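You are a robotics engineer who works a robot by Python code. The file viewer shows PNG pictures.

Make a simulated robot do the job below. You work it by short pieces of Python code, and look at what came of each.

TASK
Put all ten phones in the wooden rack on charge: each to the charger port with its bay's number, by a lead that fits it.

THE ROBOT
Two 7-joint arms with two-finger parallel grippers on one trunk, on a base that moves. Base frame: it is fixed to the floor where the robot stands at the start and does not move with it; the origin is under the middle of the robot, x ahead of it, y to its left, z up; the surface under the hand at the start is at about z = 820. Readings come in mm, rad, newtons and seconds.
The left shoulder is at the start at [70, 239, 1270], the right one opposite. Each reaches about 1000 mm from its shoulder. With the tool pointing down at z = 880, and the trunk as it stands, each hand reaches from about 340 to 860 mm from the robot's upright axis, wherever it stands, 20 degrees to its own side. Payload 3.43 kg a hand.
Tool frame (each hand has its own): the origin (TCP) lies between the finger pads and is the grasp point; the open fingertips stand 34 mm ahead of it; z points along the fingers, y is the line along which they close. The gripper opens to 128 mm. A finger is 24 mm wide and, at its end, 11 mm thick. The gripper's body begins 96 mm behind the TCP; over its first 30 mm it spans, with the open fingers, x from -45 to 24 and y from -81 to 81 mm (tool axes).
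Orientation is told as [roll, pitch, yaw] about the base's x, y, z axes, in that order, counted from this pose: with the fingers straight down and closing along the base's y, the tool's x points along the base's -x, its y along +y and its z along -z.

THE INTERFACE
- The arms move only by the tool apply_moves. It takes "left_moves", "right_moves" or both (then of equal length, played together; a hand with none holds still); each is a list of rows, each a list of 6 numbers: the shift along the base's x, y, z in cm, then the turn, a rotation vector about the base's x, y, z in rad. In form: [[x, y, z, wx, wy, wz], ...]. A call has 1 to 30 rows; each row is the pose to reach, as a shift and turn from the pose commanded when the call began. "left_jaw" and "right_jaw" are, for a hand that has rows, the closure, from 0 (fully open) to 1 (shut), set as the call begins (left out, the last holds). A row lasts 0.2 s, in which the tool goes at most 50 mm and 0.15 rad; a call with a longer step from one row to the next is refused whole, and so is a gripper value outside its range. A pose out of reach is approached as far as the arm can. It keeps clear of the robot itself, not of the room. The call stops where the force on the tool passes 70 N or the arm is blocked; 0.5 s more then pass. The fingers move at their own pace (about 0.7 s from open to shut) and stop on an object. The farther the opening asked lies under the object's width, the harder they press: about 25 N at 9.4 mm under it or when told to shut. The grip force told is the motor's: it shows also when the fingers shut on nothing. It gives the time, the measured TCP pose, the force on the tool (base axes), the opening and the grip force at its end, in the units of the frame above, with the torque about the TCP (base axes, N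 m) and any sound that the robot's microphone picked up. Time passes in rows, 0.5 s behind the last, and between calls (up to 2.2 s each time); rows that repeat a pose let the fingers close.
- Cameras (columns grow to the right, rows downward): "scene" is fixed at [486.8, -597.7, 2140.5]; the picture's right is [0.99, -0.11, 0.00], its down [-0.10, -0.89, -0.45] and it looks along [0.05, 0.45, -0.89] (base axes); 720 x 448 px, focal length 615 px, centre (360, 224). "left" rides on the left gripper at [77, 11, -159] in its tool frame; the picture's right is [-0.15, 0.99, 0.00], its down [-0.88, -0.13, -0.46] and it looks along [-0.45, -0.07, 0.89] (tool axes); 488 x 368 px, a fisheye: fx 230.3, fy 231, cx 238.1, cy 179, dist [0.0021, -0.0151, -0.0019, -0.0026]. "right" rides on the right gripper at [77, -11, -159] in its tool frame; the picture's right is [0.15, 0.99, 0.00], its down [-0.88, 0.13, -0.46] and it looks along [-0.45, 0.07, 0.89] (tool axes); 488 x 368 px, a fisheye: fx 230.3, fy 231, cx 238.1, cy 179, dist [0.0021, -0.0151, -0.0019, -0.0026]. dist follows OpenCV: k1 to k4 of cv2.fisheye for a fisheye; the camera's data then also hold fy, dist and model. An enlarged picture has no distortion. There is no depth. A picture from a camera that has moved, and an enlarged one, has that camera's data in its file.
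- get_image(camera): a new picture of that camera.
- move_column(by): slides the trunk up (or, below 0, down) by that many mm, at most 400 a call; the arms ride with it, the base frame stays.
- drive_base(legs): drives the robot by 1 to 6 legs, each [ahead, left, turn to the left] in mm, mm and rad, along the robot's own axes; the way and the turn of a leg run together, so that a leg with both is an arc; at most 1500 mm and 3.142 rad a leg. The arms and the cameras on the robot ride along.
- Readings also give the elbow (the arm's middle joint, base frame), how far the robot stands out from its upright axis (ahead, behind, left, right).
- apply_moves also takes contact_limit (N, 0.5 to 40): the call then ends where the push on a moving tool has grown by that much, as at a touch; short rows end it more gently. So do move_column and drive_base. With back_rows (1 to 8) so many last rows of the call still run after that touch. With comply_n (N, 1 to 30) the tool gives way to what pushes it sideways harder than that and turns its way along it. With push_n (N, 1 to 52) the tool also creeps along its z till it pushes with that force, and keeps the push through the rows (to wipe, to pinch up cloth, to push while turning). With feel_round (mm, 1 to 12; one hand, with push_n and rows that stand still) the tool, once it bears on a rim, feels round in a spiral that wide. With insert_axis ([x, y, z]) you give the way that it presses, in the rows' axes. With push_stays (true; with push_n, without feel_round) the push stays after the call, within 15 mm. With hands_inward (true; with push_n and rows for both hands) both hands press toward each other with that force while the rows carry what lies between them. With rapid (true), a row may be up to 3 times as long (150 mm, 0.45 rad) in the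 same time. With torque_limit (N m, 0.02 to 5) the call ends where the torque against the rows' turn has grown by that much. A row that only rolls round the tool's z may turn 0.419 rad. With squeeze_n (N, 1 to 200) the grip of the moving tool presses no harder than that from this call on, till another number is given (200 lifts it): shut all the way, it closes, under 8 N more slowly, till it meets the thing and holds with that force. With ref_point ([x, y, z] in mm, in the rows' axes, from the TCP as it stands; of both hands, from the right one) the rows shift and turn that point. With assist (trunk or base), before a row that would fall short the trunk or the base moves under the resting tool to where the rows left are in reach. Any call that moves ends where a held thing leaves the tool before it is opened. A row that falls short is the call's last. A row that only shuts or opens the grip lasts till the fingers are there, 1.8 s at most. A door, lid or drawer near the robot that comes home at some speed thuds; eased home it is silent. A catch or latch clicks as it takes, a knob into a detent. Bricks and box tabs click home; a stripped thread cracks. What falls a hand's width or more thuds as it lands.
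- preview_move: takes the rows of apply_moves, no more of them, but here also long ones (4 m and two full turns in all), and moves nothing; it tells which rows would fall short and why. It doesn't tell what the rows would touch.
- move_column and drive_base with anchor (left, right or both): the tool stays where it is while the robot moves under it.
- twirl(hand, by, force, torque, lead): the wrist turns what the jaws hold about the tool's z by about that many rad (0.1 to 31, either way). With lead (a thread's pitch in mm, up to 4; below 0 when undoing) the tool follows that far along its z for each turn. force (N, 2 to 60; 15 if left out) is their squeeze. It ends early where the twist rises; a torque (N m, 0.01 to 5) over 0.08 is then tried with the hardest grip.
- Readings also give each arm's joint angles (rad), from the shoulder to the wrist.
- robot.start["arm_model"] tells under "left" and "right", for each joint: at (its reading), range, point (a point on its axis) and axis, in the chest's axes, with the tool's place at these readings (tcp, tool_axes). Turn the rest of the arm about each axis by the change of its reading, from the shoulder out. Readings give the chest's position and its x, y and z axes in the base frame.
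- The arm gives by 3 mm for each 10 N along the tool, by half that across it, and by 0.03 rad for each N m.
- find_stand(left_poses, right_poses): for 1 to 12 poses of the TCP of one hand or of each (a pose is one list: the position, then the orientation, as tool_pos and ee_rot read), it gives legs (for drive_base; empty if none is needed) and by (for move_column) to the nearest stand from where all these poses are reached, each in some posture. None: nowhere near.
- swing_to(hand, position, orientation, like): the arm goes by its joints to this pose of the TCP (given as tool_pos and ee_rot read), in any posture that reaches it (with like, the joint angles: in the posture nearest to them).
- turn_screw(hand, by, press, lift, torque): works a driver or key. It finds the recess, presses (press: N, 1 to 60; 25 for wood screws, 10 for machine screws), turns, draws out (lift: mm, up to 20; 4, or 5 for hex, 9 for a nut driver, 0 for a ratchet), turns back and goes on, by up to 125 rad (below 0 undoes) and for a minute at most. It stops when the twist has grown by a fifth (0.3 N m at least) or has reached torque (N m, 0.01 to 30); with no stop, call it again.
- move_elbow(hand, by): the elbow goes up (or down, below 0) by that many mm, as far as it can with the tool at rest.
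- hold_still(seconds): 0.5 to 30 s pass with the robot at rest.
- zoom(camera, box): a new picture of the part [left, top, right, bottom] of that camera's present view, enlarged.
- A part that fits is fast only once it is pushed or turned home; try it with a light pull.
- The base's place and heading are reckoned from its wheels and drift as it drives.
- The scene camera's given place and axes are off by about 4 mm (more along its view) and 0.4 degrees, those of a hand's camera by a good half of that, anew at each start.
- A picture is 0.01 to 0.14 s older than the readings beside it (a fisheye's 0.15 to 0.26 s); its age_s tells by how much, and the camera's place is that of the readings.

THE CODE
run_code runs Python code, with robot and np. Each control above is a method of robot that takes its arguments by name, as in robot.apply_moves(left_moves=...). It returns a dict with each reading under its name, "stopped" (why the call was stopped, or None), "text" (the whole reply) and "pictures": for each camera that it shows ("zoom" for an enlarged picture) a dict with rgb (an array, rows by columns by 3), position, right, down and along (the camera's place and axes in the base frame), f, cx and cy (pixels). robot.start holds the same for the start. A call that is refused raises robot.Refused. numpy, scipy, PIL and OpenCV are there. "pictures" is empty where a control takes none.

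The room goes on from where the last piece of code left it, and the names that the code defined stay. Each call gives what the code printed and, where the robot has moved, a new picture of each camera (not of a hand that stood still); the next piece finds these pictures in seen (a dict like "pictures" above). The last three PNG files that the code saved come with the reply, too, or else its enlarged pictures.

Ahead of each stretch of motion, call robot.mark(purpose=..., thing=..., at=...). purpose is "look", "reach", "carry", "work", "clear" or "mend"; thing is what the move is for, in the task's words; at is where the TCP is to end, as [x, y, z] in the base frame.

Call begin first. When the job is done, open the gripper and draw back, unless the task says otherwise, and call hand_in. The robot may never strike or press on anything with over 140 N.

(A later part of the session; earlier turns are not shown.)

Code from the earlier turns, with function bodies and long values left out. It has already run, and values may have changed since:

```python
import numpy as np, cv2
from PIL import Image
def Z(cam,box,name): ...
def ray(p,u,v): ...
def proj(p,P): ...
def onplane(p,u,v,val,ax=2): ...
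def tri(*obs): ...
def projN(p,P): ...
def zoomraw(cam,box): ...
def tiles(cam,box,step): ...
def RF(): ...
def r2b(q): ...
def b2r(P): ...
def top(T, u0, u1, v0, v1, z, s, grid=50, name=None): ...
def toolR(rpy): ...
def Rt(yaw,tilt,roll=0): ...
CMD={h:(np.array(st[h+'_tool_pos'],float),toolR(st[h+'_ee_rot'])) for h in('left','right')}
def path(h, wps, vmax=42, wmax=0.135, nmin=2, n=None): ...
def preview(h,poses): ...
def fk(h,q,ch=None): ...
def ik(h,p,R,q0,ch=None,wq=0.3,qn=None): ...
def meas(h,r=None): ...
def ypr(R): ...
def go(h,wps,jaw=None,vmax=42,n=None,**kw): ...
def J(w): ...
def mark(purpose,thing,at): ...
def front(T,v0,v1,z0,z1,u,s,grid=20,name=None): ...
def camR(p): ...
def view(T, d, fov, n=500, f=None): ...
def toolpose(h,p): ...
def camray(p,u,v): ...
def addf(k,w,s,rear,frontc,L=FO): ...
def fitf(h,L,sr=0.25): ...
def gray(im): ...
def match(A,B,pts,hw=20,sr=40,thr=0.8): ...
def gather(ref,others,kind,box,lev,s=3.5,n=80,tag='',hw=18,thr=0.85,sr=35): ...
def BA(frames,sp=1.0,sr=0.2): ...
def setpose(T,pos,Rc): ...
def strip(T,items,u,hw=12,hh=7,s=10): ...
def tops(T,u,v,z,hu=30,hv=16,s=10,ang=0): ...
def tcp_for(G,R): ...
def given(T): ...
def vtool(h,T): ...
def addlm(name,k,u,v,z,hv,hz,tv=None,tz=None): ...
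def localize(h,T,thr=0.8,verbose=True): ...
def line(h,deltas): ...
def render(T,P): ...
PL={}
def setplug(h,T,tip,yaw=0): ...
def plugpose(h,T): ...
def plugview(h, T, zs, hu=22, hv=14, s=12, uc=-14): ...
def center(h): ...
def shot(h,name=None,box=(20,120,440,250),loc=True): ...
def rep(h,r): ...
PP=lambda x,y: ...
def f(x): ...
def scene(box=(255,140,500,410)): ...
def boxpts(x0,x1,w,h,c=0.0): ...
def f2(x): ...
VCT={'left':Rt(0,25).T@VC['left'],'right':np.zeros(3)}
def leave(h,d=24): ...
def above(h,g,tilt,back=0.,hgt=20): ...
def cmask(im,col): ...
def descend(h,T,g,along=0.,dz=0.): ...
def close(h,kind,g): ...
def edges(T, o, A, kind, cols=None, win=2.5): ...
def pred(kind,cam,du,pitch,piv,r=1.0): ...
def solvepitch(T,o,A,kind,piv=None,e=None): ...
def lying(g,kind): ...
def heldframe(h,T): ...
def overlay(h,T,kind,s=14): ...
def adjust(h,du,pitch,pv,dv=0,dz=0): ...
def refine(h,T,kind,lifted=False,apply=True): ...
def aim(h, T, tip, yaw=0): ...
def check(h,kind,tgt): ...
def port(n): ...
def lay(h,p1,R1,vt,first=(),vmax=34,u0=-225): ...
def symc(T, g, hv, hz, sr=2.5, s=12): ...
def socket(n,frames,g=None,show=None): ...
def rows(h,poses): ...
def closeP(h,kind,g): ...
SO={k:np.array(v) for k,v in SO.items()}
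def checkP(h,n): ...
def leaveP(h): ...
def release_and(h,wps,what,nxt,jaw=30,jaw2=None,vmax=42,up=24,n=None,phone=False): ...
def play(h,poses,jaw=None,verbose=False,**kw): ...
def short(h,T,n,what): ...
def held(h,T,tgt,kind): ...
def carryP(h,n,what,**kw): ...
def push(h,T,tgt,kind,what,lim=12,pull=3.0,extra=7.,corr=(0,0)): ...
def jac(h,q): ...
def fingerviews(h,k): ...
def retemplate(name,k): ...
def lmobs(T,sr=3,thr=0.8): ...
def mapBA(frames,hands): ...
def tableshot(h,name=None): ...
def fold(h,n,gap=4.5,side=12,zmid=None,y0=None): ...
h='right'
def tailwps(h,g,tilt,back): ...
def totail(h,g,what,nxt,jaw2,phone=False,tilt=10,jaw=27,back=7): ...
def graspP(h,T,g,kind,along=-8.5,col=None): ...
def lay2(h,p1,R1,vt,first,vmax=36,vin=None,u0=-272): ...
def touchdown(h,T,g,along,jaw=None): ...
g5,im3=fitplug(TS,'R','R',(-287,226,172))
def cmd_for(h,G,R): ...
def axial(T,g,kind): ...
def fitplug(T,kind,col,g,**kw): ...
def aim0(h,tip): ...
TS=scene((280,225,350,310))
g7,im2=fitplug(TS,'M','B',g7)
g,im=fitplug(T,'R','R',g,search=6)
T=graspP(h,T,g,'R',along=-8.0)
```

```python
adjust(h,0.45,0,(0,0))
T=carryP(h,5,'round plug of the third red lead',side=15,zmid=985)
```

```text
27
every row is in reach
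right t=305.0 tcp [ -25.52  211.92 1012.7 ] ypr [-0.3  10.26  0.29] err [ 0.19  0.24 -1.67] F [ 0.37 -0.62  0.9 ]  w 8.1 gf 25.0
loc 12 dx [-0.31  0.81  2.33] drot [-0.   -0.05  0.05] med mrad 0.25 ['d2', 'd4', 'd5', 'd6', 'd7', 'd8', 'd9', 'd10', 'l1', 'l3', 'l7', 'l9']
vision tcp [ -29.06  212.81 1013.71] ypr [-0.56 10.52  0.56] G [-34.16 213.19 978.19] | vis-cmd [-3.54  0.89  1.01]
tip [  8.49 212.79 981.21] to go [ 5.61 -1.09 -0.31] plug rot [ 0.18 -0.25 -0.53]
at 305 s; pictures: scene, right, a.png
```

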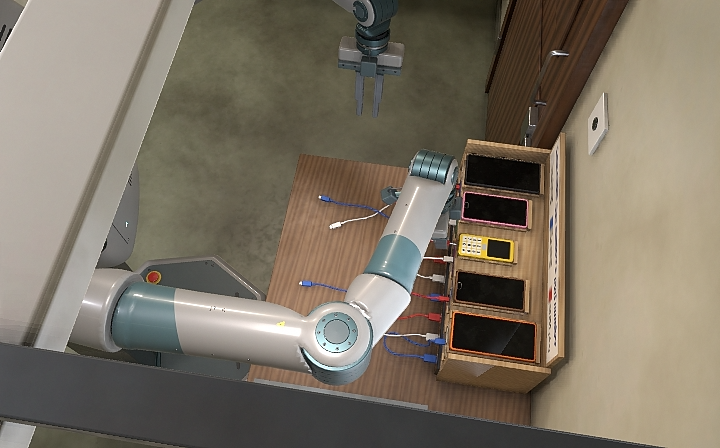

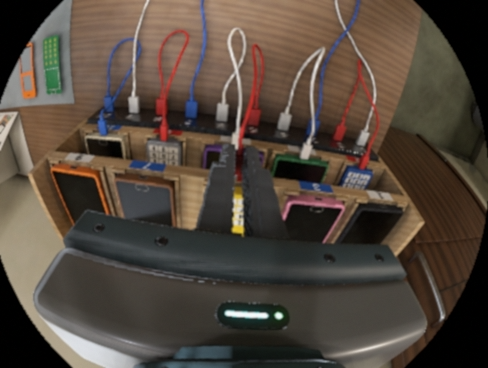

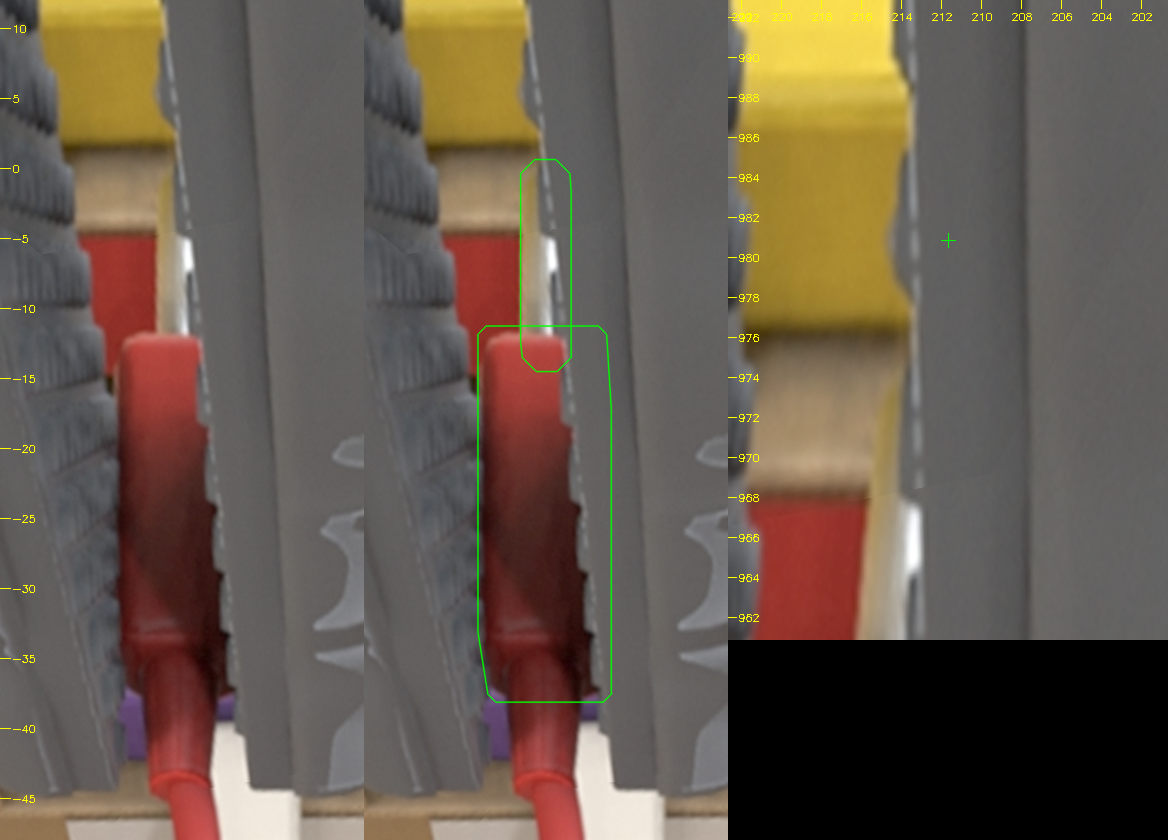

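```python
T,ok=push(h,T,SO[5]+[0,0,0.05],'R','round plug of the third red lead into phone 5',pull=3.2,lim=13)
TS=scene((280,260,350,310));g,im=fitplug(TS,'M','B',g7);Image.fromarray(im).save('b.png')
```

```text
>> heard: snap | stopped in row 21 (right hand): the force on the tool changed by as much as was asked; the commanded pose now lies on the row's line, as far along as the tool got
right t=309.8 tcp [  -4.98  212.14 1013.1 ] ypr [-0.01  9.63 -0.11] err [-5.67  1.31  0.66] F [-5.91 -0.75 -0.7 ]  w 8.0 gf 25.3
advanced [20.54  0.22  0.4 ] needed 19.61267725602056
right t=310.6 tcp [  -7.4   211.91 1012.6 ] ypr [-0.18 10.14  0.06] err [ 0.72 -0.23 -0.5 ] F [ 1.84  0.49 -0.4 ] Fmean [ 2.12  0.47 -0.7 ] w 8.0 gf 24.9
loc 10 dx [0.55 1.61 0.77] drot [ 0.07 -0.   -0.02] med mrad 0.13 ['d2', 'd4', 'd5', 'd6', 'd7', 'd8', 'l1', 'l3', 'l7', 'l9']
vision tcp [  -8.94  211.93 1014.  ] ypr [-0.29 10.36  0.26] G [-14.14 212.11 978.49] | vis-cmd [-1.54  0.03  1.4 ]
snap tip rel [14.42  0.19  0.43]
plug M B [-291.33  139.65  183.07] score 322
at 311 s; pictures: scene, right, a.png, b.png
```

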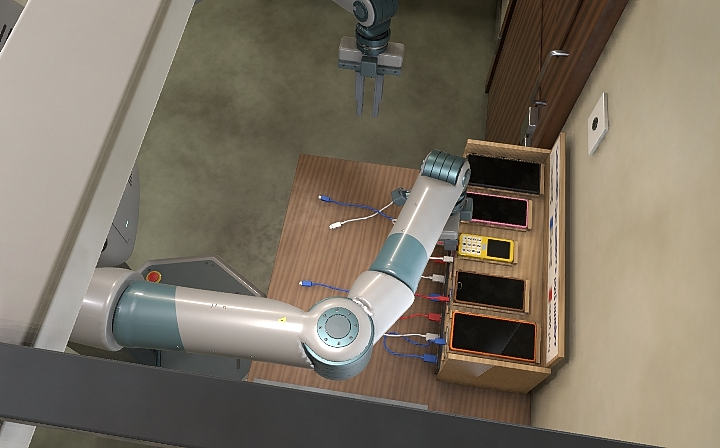

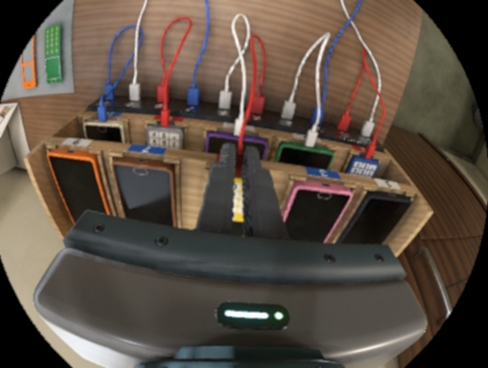

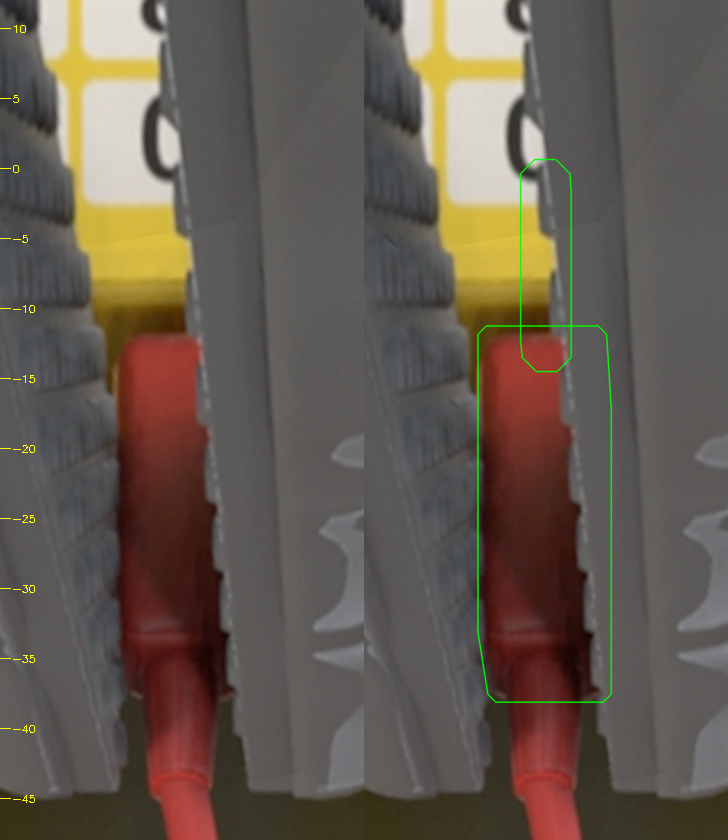

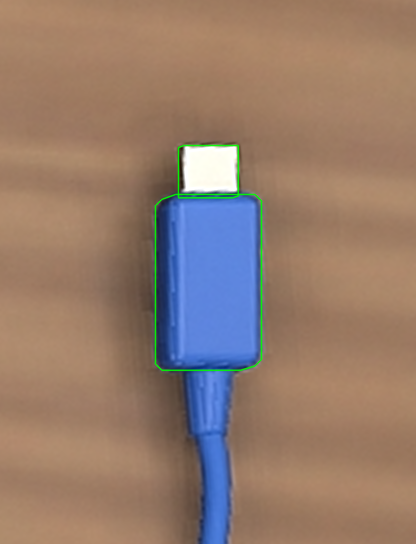

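```python
g=g+[-3,-4,0]
totail(h,g,'plug in phone 5','flat plug of the lead in port 7',24,jaw=22,phone=True)
g[2]-=360
T=shot(h,loc=False);g,im=fitplug(T,'M','B',g,search=6);Image.fromarray(im).save('b.png')
T=graspP(h,T,g,'M',along=-8.8)
```

```text
right t=311.2 tcp [  -7.74  210.47 1014.6 ] ypr [-0.18 10.14  0.06] err [-0.34 -1.44  2.  ] F [-0.49  0.28  0.  ] Fmean [ 1.46  0.57 -0.63] w 21.7 gf 0.0
25 rows
right t=316.7 tcp [-283.12  136.27  875.2 ] ypr [-176.72   10.08    0.17] err [-0.65 -0.59 -1.18] F [-0.19 -0.46 -0.5 ]  w 24.0 gf 0.1
vision tcp [-287.82  136.53  874.24] ypr [-176.82   10.36    0.34] G [-282.62  136.61  838.73] | vis-cmd [-4.7   0.26 -0.96]
plug M B [-294.24  135.7  -177.03] score 315
descend [ -2.84  -0.44 -16.03] dyaw -0.2
>> stopped in row 14 (right hand): the force on the tool changed by as much as was asked; the commanded pose now lies on the row's line, as far along as the tool got
right t=320.0 tcp [-283.82  136.18  855.5 ] ypr [-177.18   10.2     0.29] err [2.14 0.35 5.13] F [ 0.9   0.14 -0.7 ]  w 24.0 gf 0.0
vision tcp [-290.49  135.09  854.74] ypr [-177.32   10.41    0.36] G [-285.32  135.12  819.22] | vis-cmd [-6.67 -1.09 -0.76]
z fix 0.49
plug M B [-294.81  134.25 -176.7 ] score 315
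rear ahead of G 9.52, aside 0.43, yaw diff 0.6
tip in tool [-25.42  -0.03  39.02]
right t=320.8 tcp [-284.02  136.54  855.8 ] ypr [-177.3    10.31    0.17] err [-0.2   0.36  0.3 ] F [-0.48 -0.13 -0.3 ] Fmean [-0.04  0.04 -0.02] w 11.0 gf 25.3
vision tcp [-290.72  135.45  855.03] ypr [-177.36   10.45    0.42] G [-285.57  135.44  819.51] | vis-cmd [-6.7  -1.09 -0.77]
at 321 s; pictures: scene, right, b.png, a.png
```

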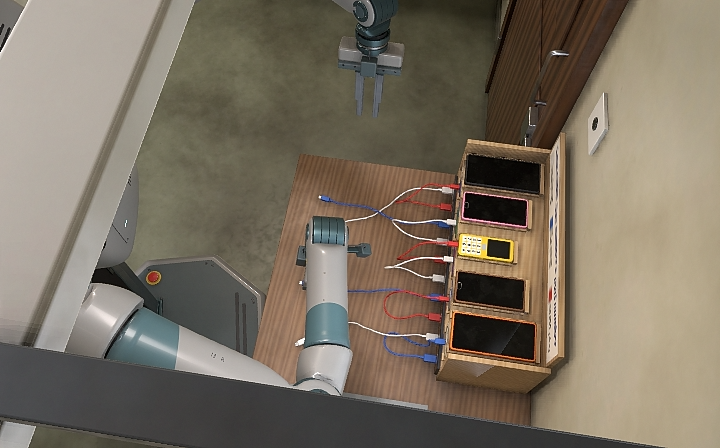

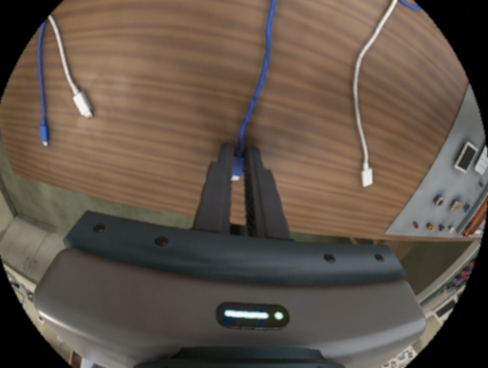

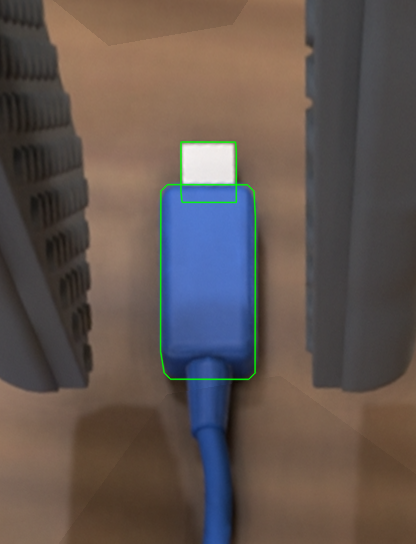

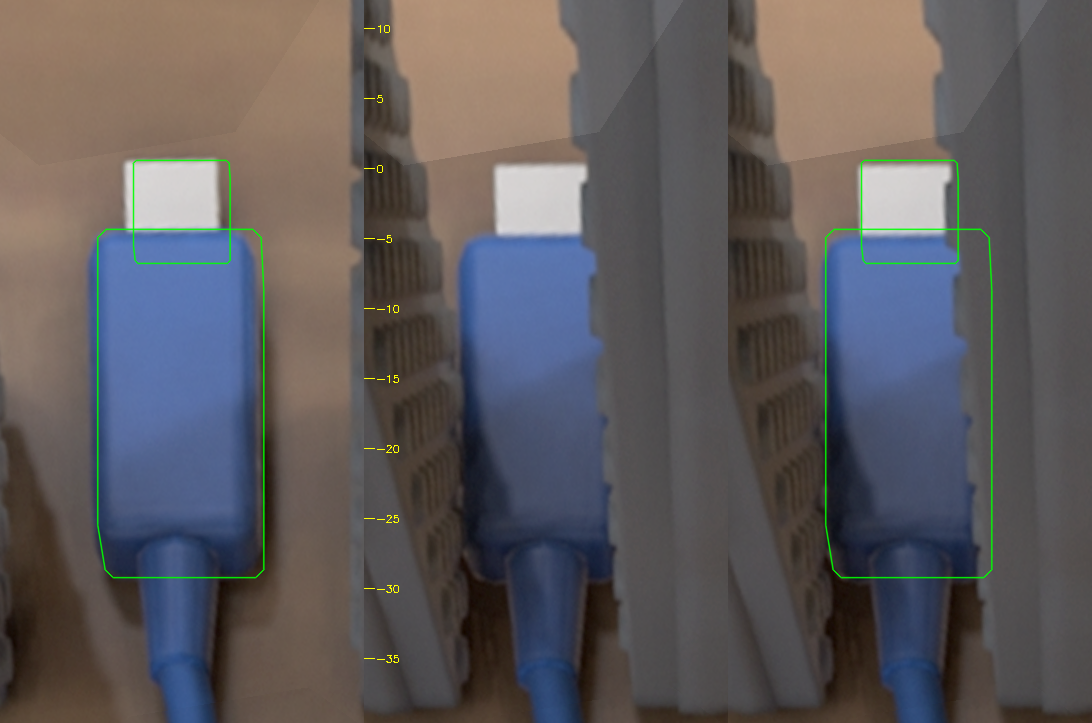

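```python
adjust(h,-0.25,0,(0,0),dv=0.15,dz=-0.1)
T=carryP(h,7,'flat plug of the first blue lead',side=15,zmid=985)
```

```text
27
every row is in reach
right t=326.6 tcp [ -21.66  118.33 1016.8 ] ypr [ 0.22 10.2   0.17] err [-1.56 -0.61  1.27] F [ 0.95 -0.06 -0.8 ]  w 11.0 gf 25.3
loc 10 dx [-1.28  1.41  1.14] drot [0.1  0.11 0.07] med mrad 0.18 ['d1', 'd2', 'd6', 'd7', 'd8', 'd9', 'd10', 'l1', 'l3', 'l9']
vision tcp [ -25.8   119.78 1015.86] ypr [ 0.05 10.39  0.44] G [-30.98 120.04 980.34] | vis-cmd [-4.13  1.46 -0.94]
tip [  6.   120.23 981.96] to go [ 8.1  -1.13 -1.11] plug rot [0.08 0.02 0.06]
at 327 s; pictures: scene, right, a.png
```

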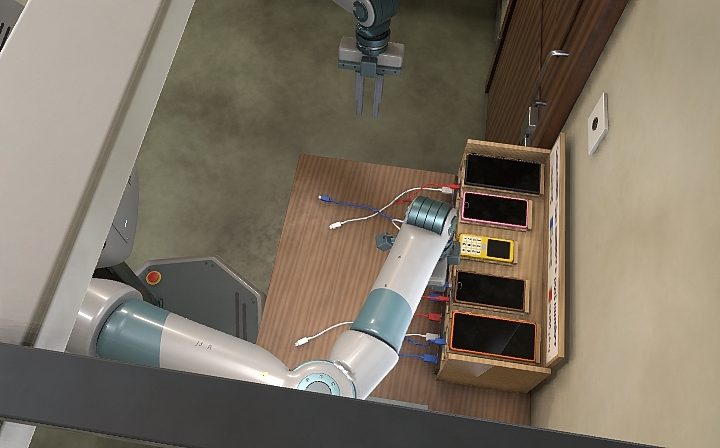

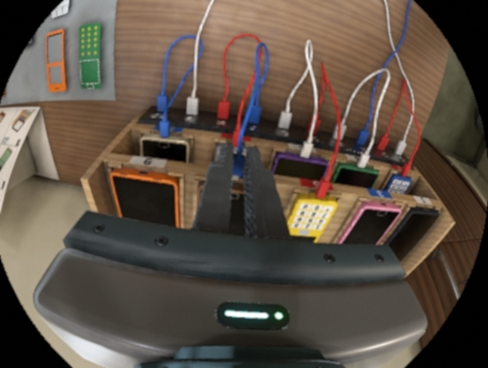

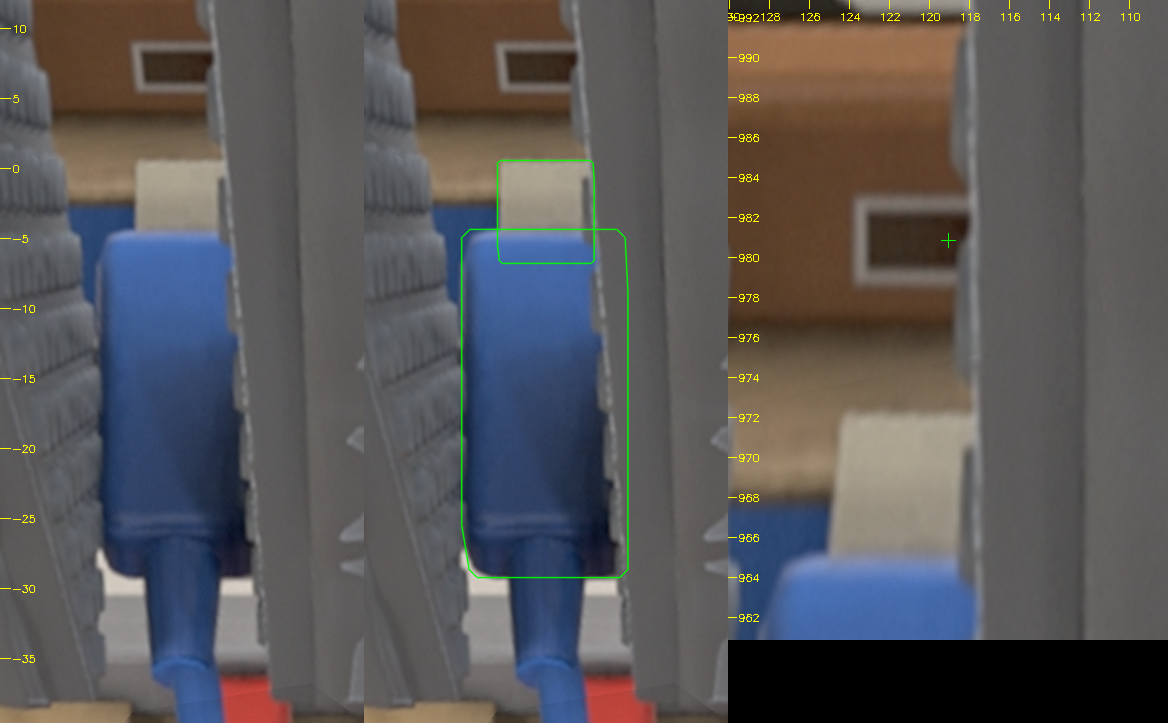

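```python
adjust(h,0,0,(0,0),dv=-0.2)
T,ok=push(h,T,SO[7]+[0,0.1,0],'M','flat plug of the first blue lead into phone 7',pull=3.2,lim=13)
TS=scene((270,310,350,370));top(TS,-330,-220,-50,80,822,5,grid=10,name='b.png');
```

```text
>> heard: snap | stopped in row 15 (right hand): the force on the tool changed by as much as was asked; the commanded pose now lies on the row's line, as far along as the tool got
right t=330.2 tcp [  -8.16  118.94 1014.2 ] ypr [0.22 9.51 0.11] err [-8.    1.44 -1.49] F [-4.26 -0.31  2.2 ]  w 11.0 gf 24.5
advanced [13.5   0.62 -2.6 ] needed 14.403619283125312
right t=331.1 tcp [  -8.45  118.86 1014.  ] ypr [ 0.22 10.14  0.17] err [ 2.28 -0.08 -0.2 ] F [-0.65  0.86  0.9 ] Fmean [-1.04  0.57  1.44] w 11.0 gf 25.3
loc 10 dx [1.16 0.28 1.8 ] drot [ 0.03 -0.05  0.08] med mrad 0.21 ['d1', 'd2', 'd6', 'd7', 'd8', 'd9', 'd10', 'l1', 'l3', 'l9']
vision tcp [ -10.68  118.66 1014.62] ypr [-0.01 10.34  0.4 ] G [-15.89 118.9  979.1 ] | vis-cmd [-2.23 -0.2   0.62]
snap tip rel [ 6.98 -0.35 -0.16]
at 331 s; pictures: scene, right, a.png, b.png
```

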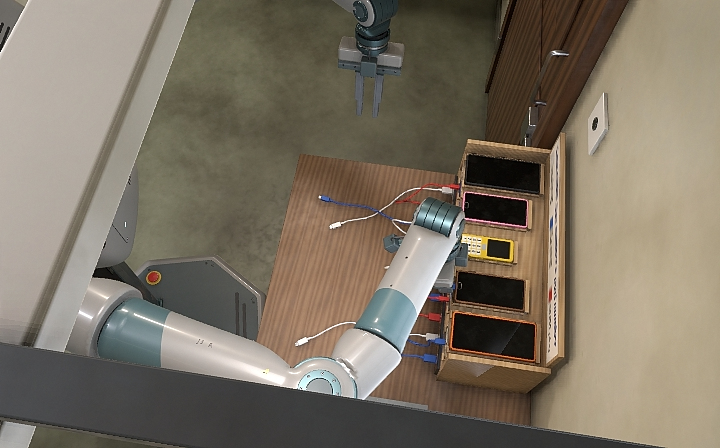

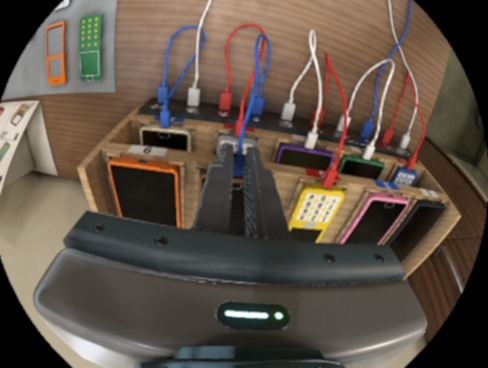

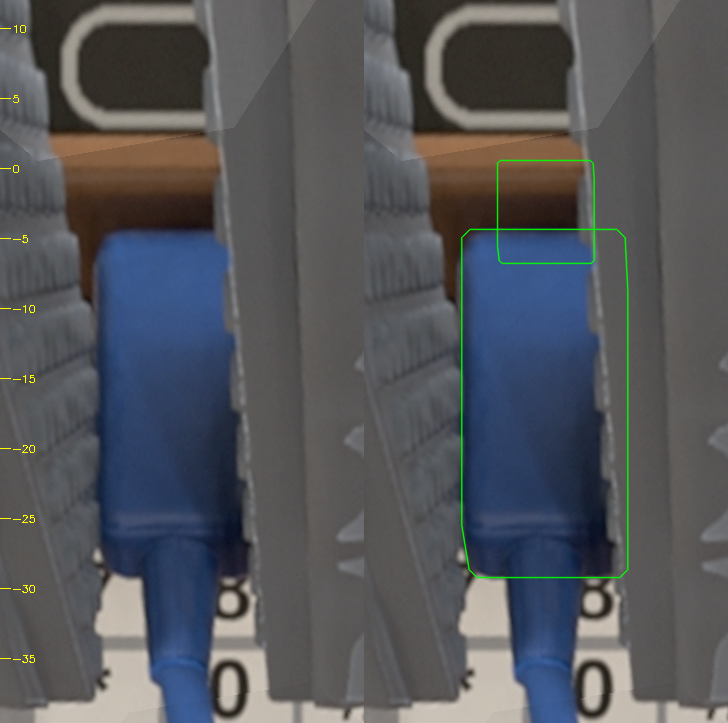

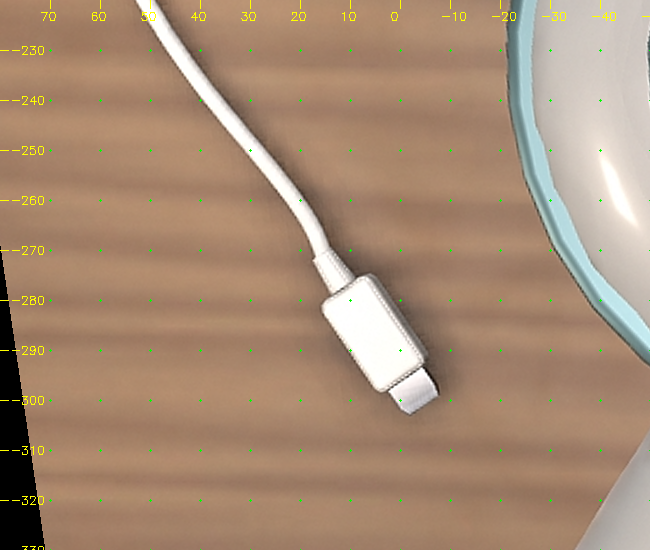

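```python
def morepull(h,b):
    r=play(h,line(h,[[-b,0,0]]*4));return (np.array(r[h+'_mean force'])@RF())[0]
Fm=morepull(h,1.7)
g,im=fitplug(TS,'C','W',(-277,10.5,213))
if Fm>1.0:
    g=g+[-2,-4,0]
    totail(h,g,'plug in phone 7','oval plug of the lead in port 9',24,jaw=23,phone=True)
    g[2]-=360
    T=shot(h,loc=False);g,im=fitplug(T,'C','W',g,search=6);Image.fromarray(im).save('b.png')
    T=graspP(h,T,g,'C',along=-8.8)
```

```text
right t=332.0 tcp [  -8.43  117.63 1014.7 ] ypr [ 0.1  10.2   0.11] err [ 1.72 -1.24  0.7 ] F [ 1.89 -0.11  0.  ] Fmean [2.37 0.   0.26] w 11.0 gf 25.5
plug C W [-277.75   10.98  215.11] score 305
right t=332.7 tcp [ -10.29  118.37 1012.8 ] ypr [ 0.1  10.2   0.11] err [-1.86  0.75 -1.9 ] F [-0.98 -0.57 -0.2 ] Fmean [0.89 0.32 0.29] w 23.3 gf 0.1
21 rows
right t=337.6 tcp [-268.04   12.76  878.2 ] ypr [-145.03    9.8     0.06] err [1.22 0.62 1.82] F [-0.17  0.26  0.  ]  w 24.2 gf 0.0
vision tcp [-273.78   10.32  878.52] ypr [-145.11    9.96    0.3 ] G [-269.21   13.28  843.04] | vis-cmd [-5.74 -2.45  0.32]
plug C W [-281.5     4.25 -146.11] score 315
axial fix -2.80
descend [ -2.71  -2.49 -20.34] dyaw -1.0
>> stopped in row 12 (right hand): the force on the tool changed by as much as was asked; the commanded pose now lies on the row's line, as far along as the tool got
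right t=340.5 tcp [-270.65    9.78  856.7 ] ypr [-145.83    9.91    0.06] err [ 0.09 -0.49  7.64] F [-0.46 -0.23  1.1 ]  w 24.2 gf 0.0
vision tcp [-275.23    7.83  855.06] ypr [-145.98   10.1     0.28] G [-270.69   10.7   819.57] | vis-cmd [-4.57 -1.95 -1.64]
z fix 0.15
plug C W [-281.98    4.08 -146.01] score 275
axial fix -4.30
rear ahead of G 8.75, aside -0.82, yaw diff -0.0
tip in tool [-25.41  -0.02  38.66]
right t=341.2 tcp [-271.88    9.35  856.2 ] ypr [-145.71   10.14    0.11] err [-1.23 -0.43 -0.5 ] F [ 0.45  0.64 -0.2 ] Fmean [-0.01  0.22 -0.09] w 10.8 gf 24.7
vision tcp [-273.62    7.94  855.13] ypr [-145.86   10.25    0.31] G [-269.15   10.74  819.63] | vis-cmd [-1.73 -1.41 -1.07]
at 341 s; pictures: scene, right, b.png, a.png
```

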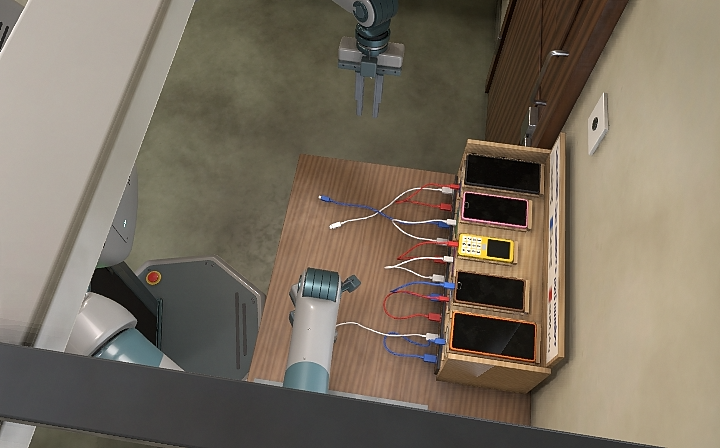

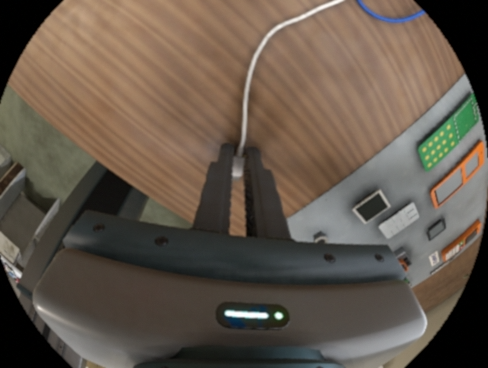

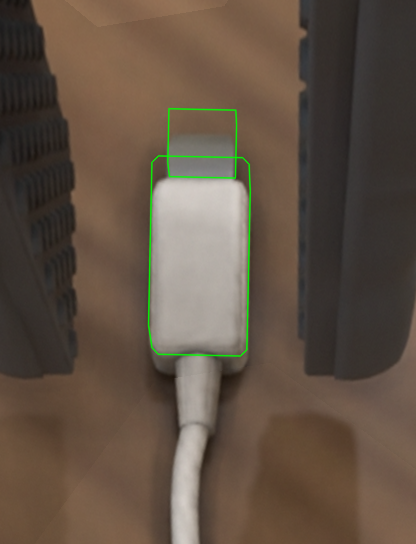

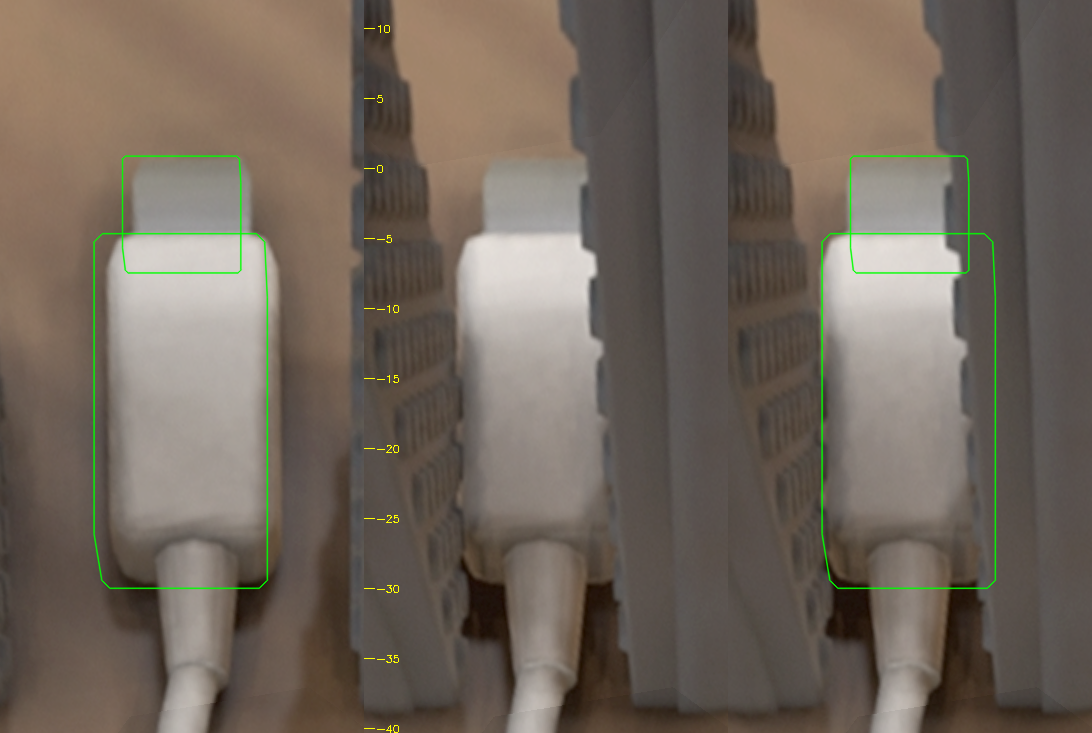

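```python
T=carryP(h,9,'oval plug of the third white lead',side=15,zmid=985)
```

```text
23
every row is in reach
right t=346.3 tcp [ -20.39   25.08 1013.9 ] ypr [-0.07  9.91  0.06] err [-0.29 -1.46 -1.31] F [ 1.07 -0.13 -0.5 ]  w 10.9 gf 25.2
loc 6 dx [-0.14  1.16  1.04] drot [ 0.07 -0.07  0.03] med mrad 0.20 ['d4', 'd8', 'd9', 'd10', 'l1', 'l3']
vision tcp [ -23.99   26.24 1014.04] ypr [-0.24 10.12  0.35] G [-29.33  26.47 978.55] | vis-cmd [-3.6   1.16  0.14]
tip [  7.82  26.32 980.44] to go [6.28 0.18 0.36] plug rot [ 0.07 -0.02 -0.22]
at 346 s; pictures: scene, right, a.png
```

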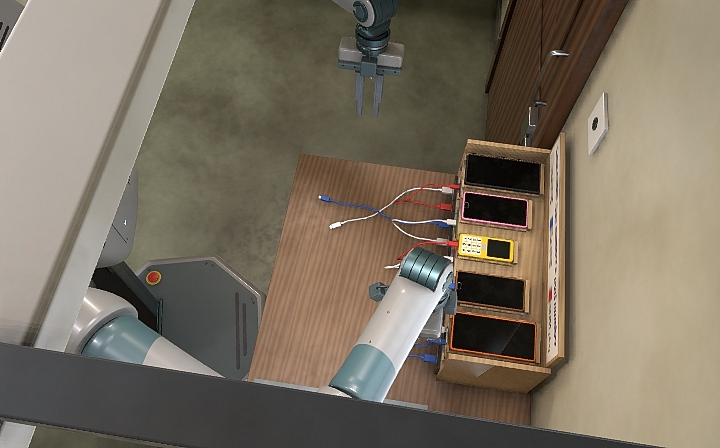

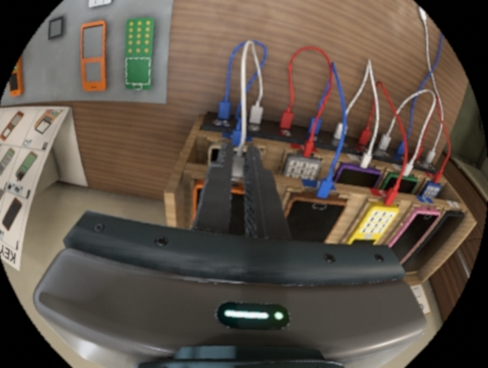

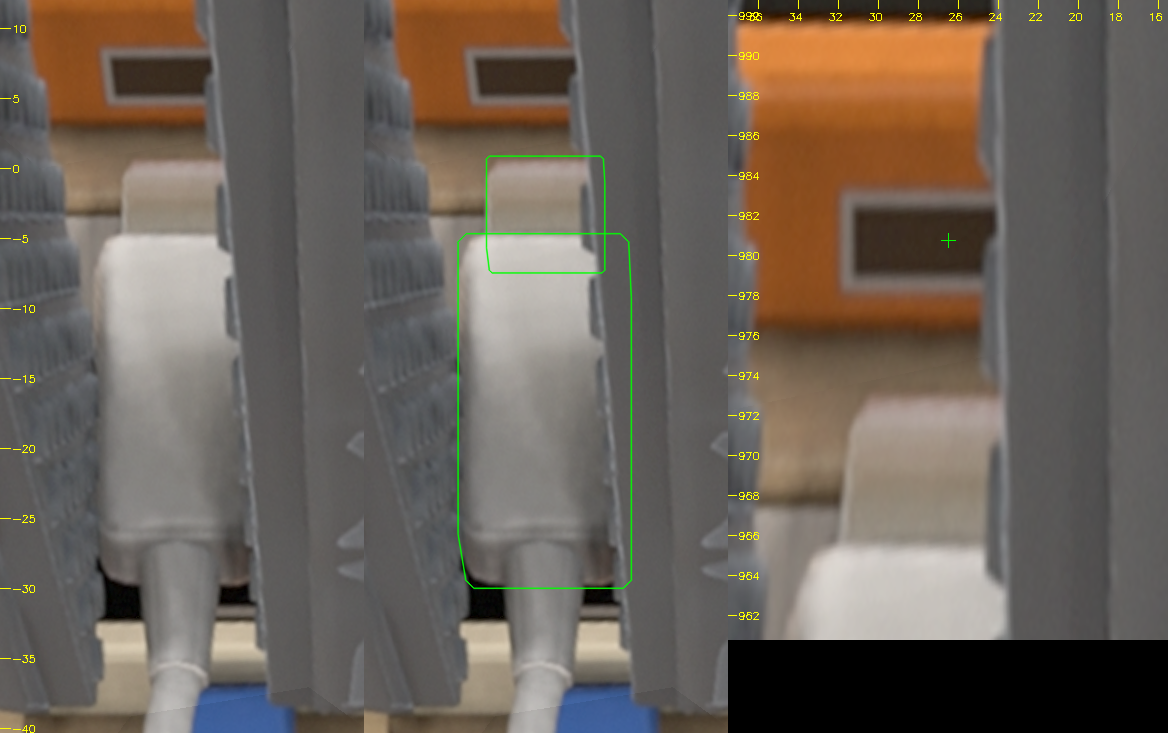

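```python
T,ok=push(h,T,SO[9],'C','oval plug of the third white lead into phone 9',pull=4.5,lim=13)
TS=scene((290,170,380,250));g3,im=fitplug(TS,'M','B',(-287,361,169));g1,im2=fitplug(TS,'C','W',(-251,300.5,208));Image.fromarray(np.hstack([im,im2])).save('b.png')
```

```text
>> heard: snap | stopped in row 16 (right hand): the force on the tool changed by as much as was asked; the commanded pose now lies on the row's line, as far along as the tool got
right t=350.0 tcp [  -5.46   26.18 1014.5 ] ypr [0.22 9.   0.  ] err [-4.76  0.92  0.24] F [-4.68 -1.46  2.1 ]  w 10.8 gf 24.8
advanced [14.92  1.1   0.6 ] needed 12.981007159664653
right t=350.9 tcp [  -8.21   26.37 1014.3 ] ypr [0.1  9.51 0.17] err [ 0.42  0.2  -0.2 ] F [4.02 0.46 0.9 ] Fmean [3.7  0.21 1.43] w 10.8 gf 25.1
loc 6 dx [0.42 0.11 0.15] drot [-0.01 -0.12  0.06] med mrad 0.16 ['d4', 'd8', 'd9', 'd10', 'l1', 'l3']
vision tcp [ -10.34   26.12 1014.51] ypr [-0.12  9.65  0.31] G [-15.97  26.32 979.06] | vis-cmd [-2.13 -0.25  0.21]
snap tip rel [ 7.09 -0.26 -0.15]
plug M B [-287.3   361.06  169.22] score 346
plug C W [-250.51  300.7   210.39] score 316
at 351 s; pictures: scene, right, a.png, b.png
```

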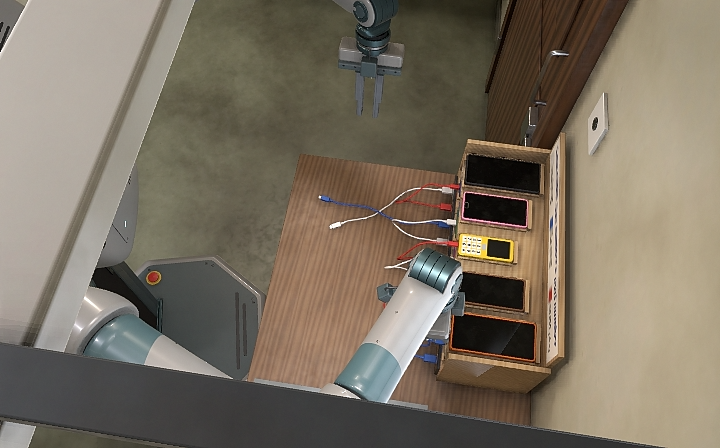

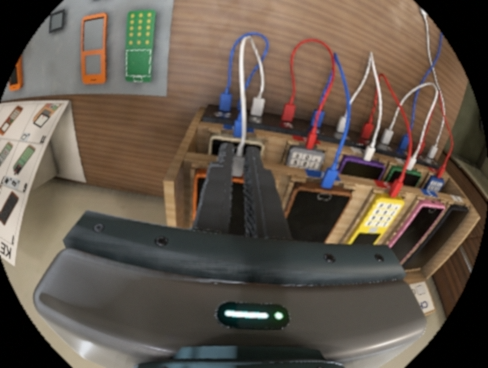

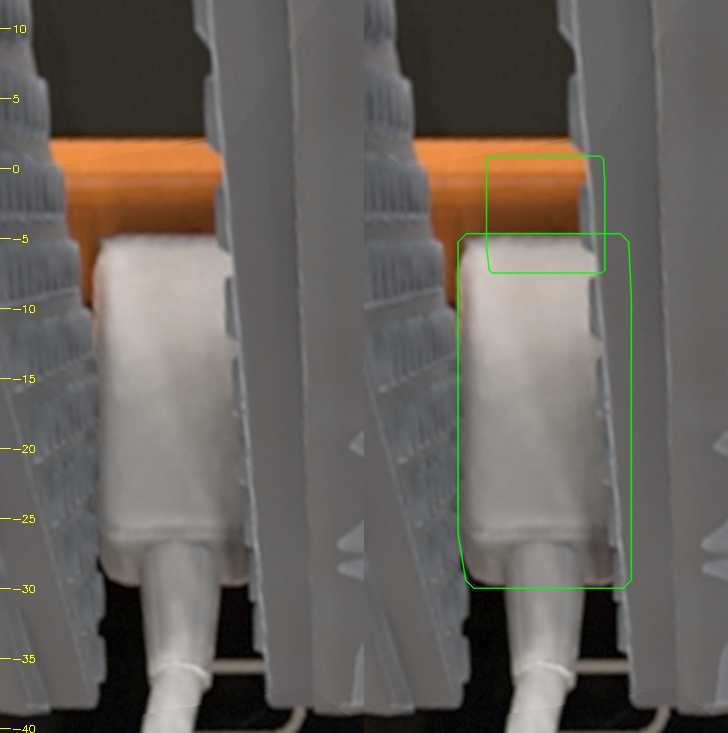

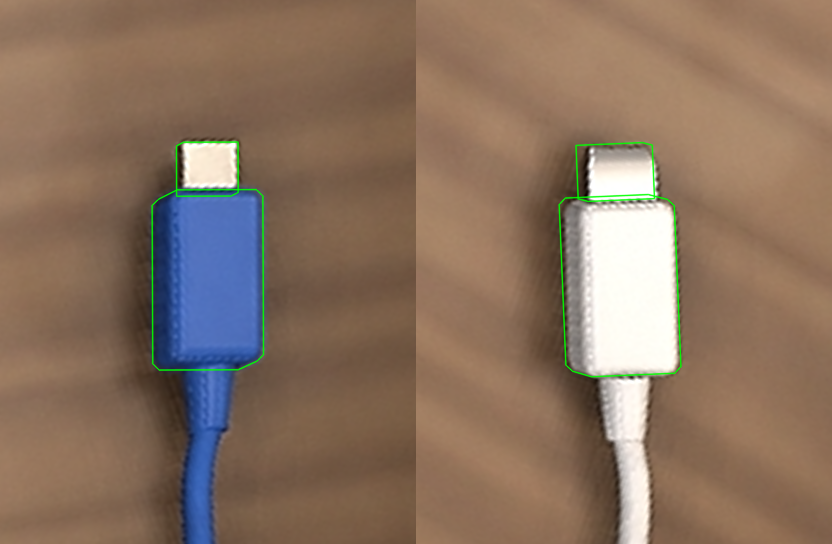

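```python
mark('clear','plug in phone 9',r2b([-170,-60,1060]));play('right',[CMD['right']],jaw=J(23))
CMD['left']=meas('left');h='left'
g=g3+[4,-5.5,-360];w=above('left',g,10,back=7)
pl=path('left',[(tcp_for([-255,385,920],Rt(-160,10)),Rt(-160,10)),w]);n=len(pl)
prr=path('right',[leaveP('right'),(r2b([-170,-60,1060]),Rt(0,25))],n=n);print(n,len(prr))
assert len(prr)==n
t=robot.preview_move(left_moves=rows('left',pl),right_moves=rows('right',prr))['text'];print(t);assert 'every row' in t
mark('reach','flat plug of the lead in port 3',w[0])
LAST=robot.apply_moves(left_moves=rows('left',pl),right_moves=rows('right',prr));print(LAST['stopped'])
for hh in('left','right'): CMD[hh]=meas(hh);rep(hh,LAST)
T=shot(h,loc=False);g,im=fitplug(T,'M','B',g,search=6);Image.fromarray(im).save('b.png')
T=graspP(h,T,g,'M',along=-8.8)
```

```text
right t=351.9 tcp [  -8.29   27.08 1013.5 ] ypr [0.1  9.45 0.17] err [-0.08  0.7  -0.8 ] F [-0.81  0.3   0.3 ] Fmean [ 0.67 -0.07 -0.45] w 23.2 gf 0.0
15 15
every row is in reach
None
left t=356.2 tcp [-278.98  354.99  875.2 ] ypr [169.35  10.2    0.  ] err [0. 0. 0.] F [-0.63  0.04  0.1 ]  w 23.9 gf 0.1
right t=356.2 tcp [-171.08  -59.3  1060.2 ] ypr [ 0.27 24.35 -0.06] err [0. 0. 0.] F [-0.61 -0.06 -0.1 ]  w 23.2 gf 0.0
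vision tcp [-275.8   355.81  876.02] ypr [169.21  10.34  -0.2 ] G [-270.67  354.95  840.5 ] | vis-cmd [3.18 0.82 0.82]
plug M B [-287.01  357.69 -190.11] score 320
descend [ -7.69   1.13 -17.1 ] dyaw 0.7
>> stopped in row 12 (left hand): the force on the tool changed by as much as was asked; the commanded pose now lies on the row's line, as far along as the tool got
left t=359.0 tcp [-286.18  357.1   855.3 ] ypr [169.76  10.2    0.  ] err [0.5  0.98 6.  ] F [ 0.06 -0.61 -0.4 ]  w 24.0 gf 0.6
vision tcp [-284.26  355.5   854.26] ypr [169.75  10.31  -0.26] G [-279.08  354.72  818.76] | vis-cmd [ 1.92 -1.6  -1.04]
z fix 1.72
plug M B [-286.34  356.74 -190.32] score 313
rear ahead of G 7.50, aside -0.70, yaw diff -0.1
tip in tool [-23.31   0.02  39.35]
left t=359.8 tcp [-286.19  356.78  855.5 ] ypr [169.99  10.31   0.  ] err [-0.02 -0.32  0.2 ] F [ 0.26  0.17 -0.1 ] Fmean [0.2  0.11 0.09] w 11.0 gf 25.2
vision tcp [-284.2   355.13  854.5 ] ypr [169.77  10.38  -0.29] G [-279.07  354.38  818.99] | vis-cmd [ 1.99 -1.66 -1.  ]
at 360 s; pictures: scene, right, left, b.png, a.png
```

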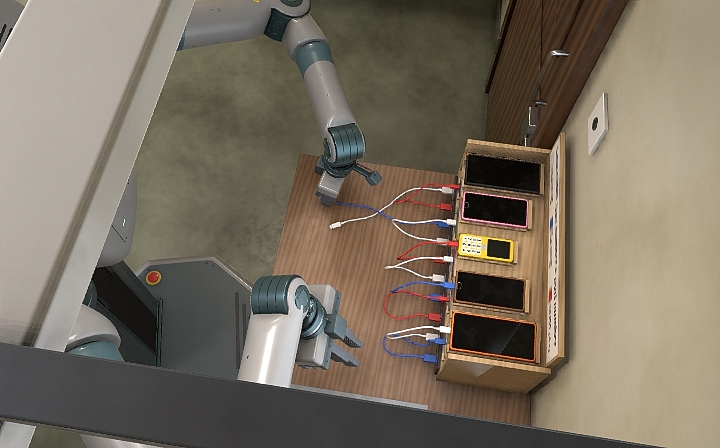

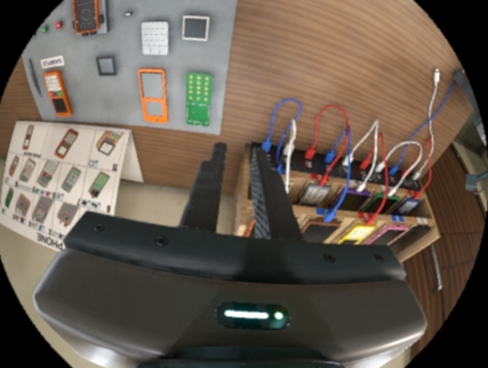

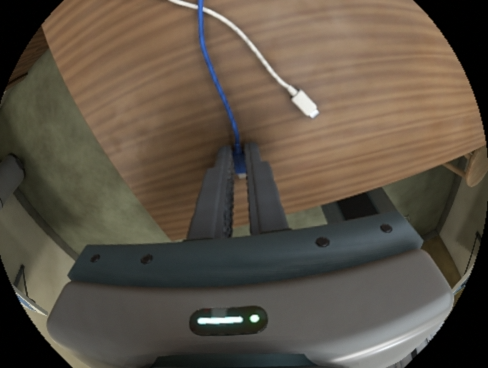

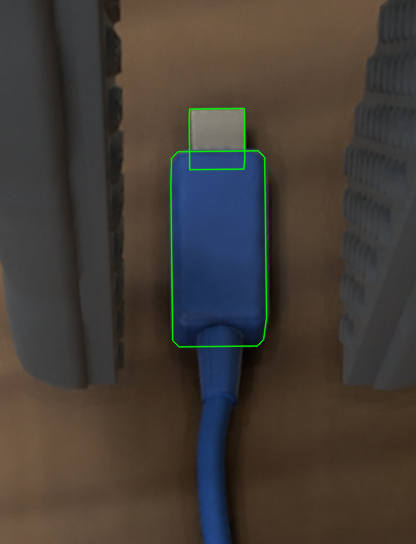

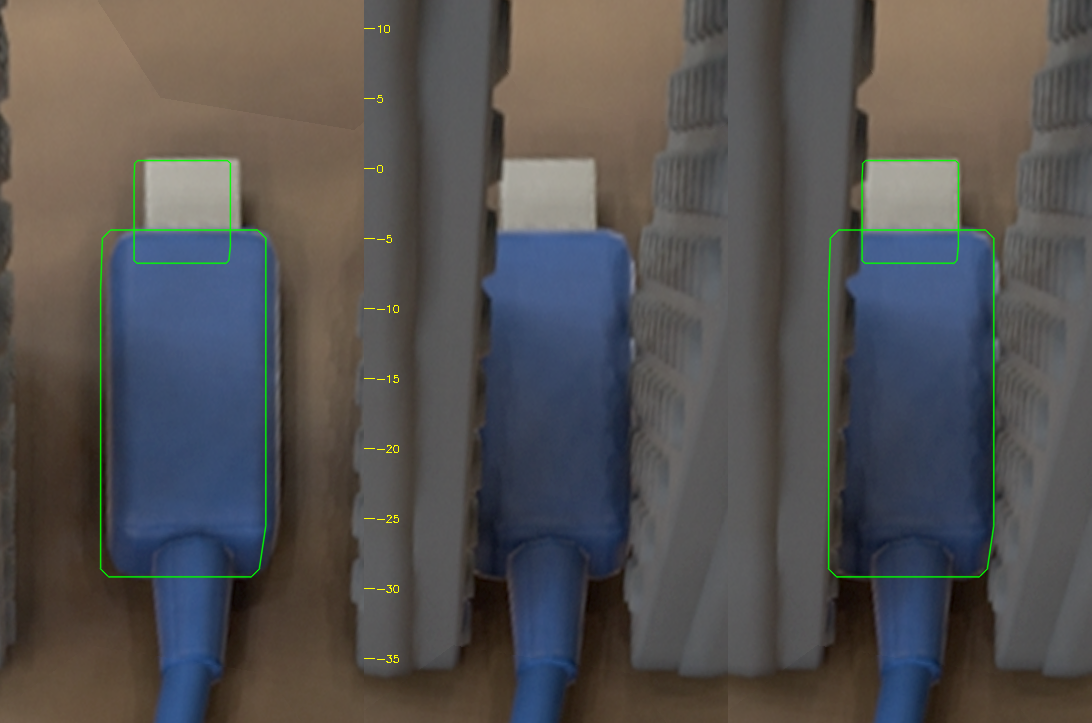

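```python
adjust(h,0.05,0,(0,0),dv=-0.1)
T=carryP(h,3,'flat plug of the second blue lead',side=5,zmid=985)
```

```text
28
every row is in reach
left t=366.0 tcp [ -19.32  301.99 1014.6 ] ypr [-0.24 10.03 -0.11] err [-0.49 -0.86 -0.04] F [-0.17 -0.15  0.1 ]  w 11.1 gf 25.2
loc 8 dx [-0.63 -0.08  1.08] drot [ 0.   -0.09 -0.03] med mrad 0.17 ['d1', 'd2', 'd3', 'd4', 'd5', 'd7', 'd9', 'l1']
vision tcp [ -21.97  303.45 1015.2 ] ypr [-0.37 10.27 -0.4 ] G [-27.22 303.25 979.7 ] | vis-cmd [-2.65  1.46  0.6 ]
tip [  8.03 302.9  980.65] to go [6.07 1.4  0.25] plug rot [-0.14  0.04 -0.4 ]
at 366 s; pictures: scene, left, a.png
```

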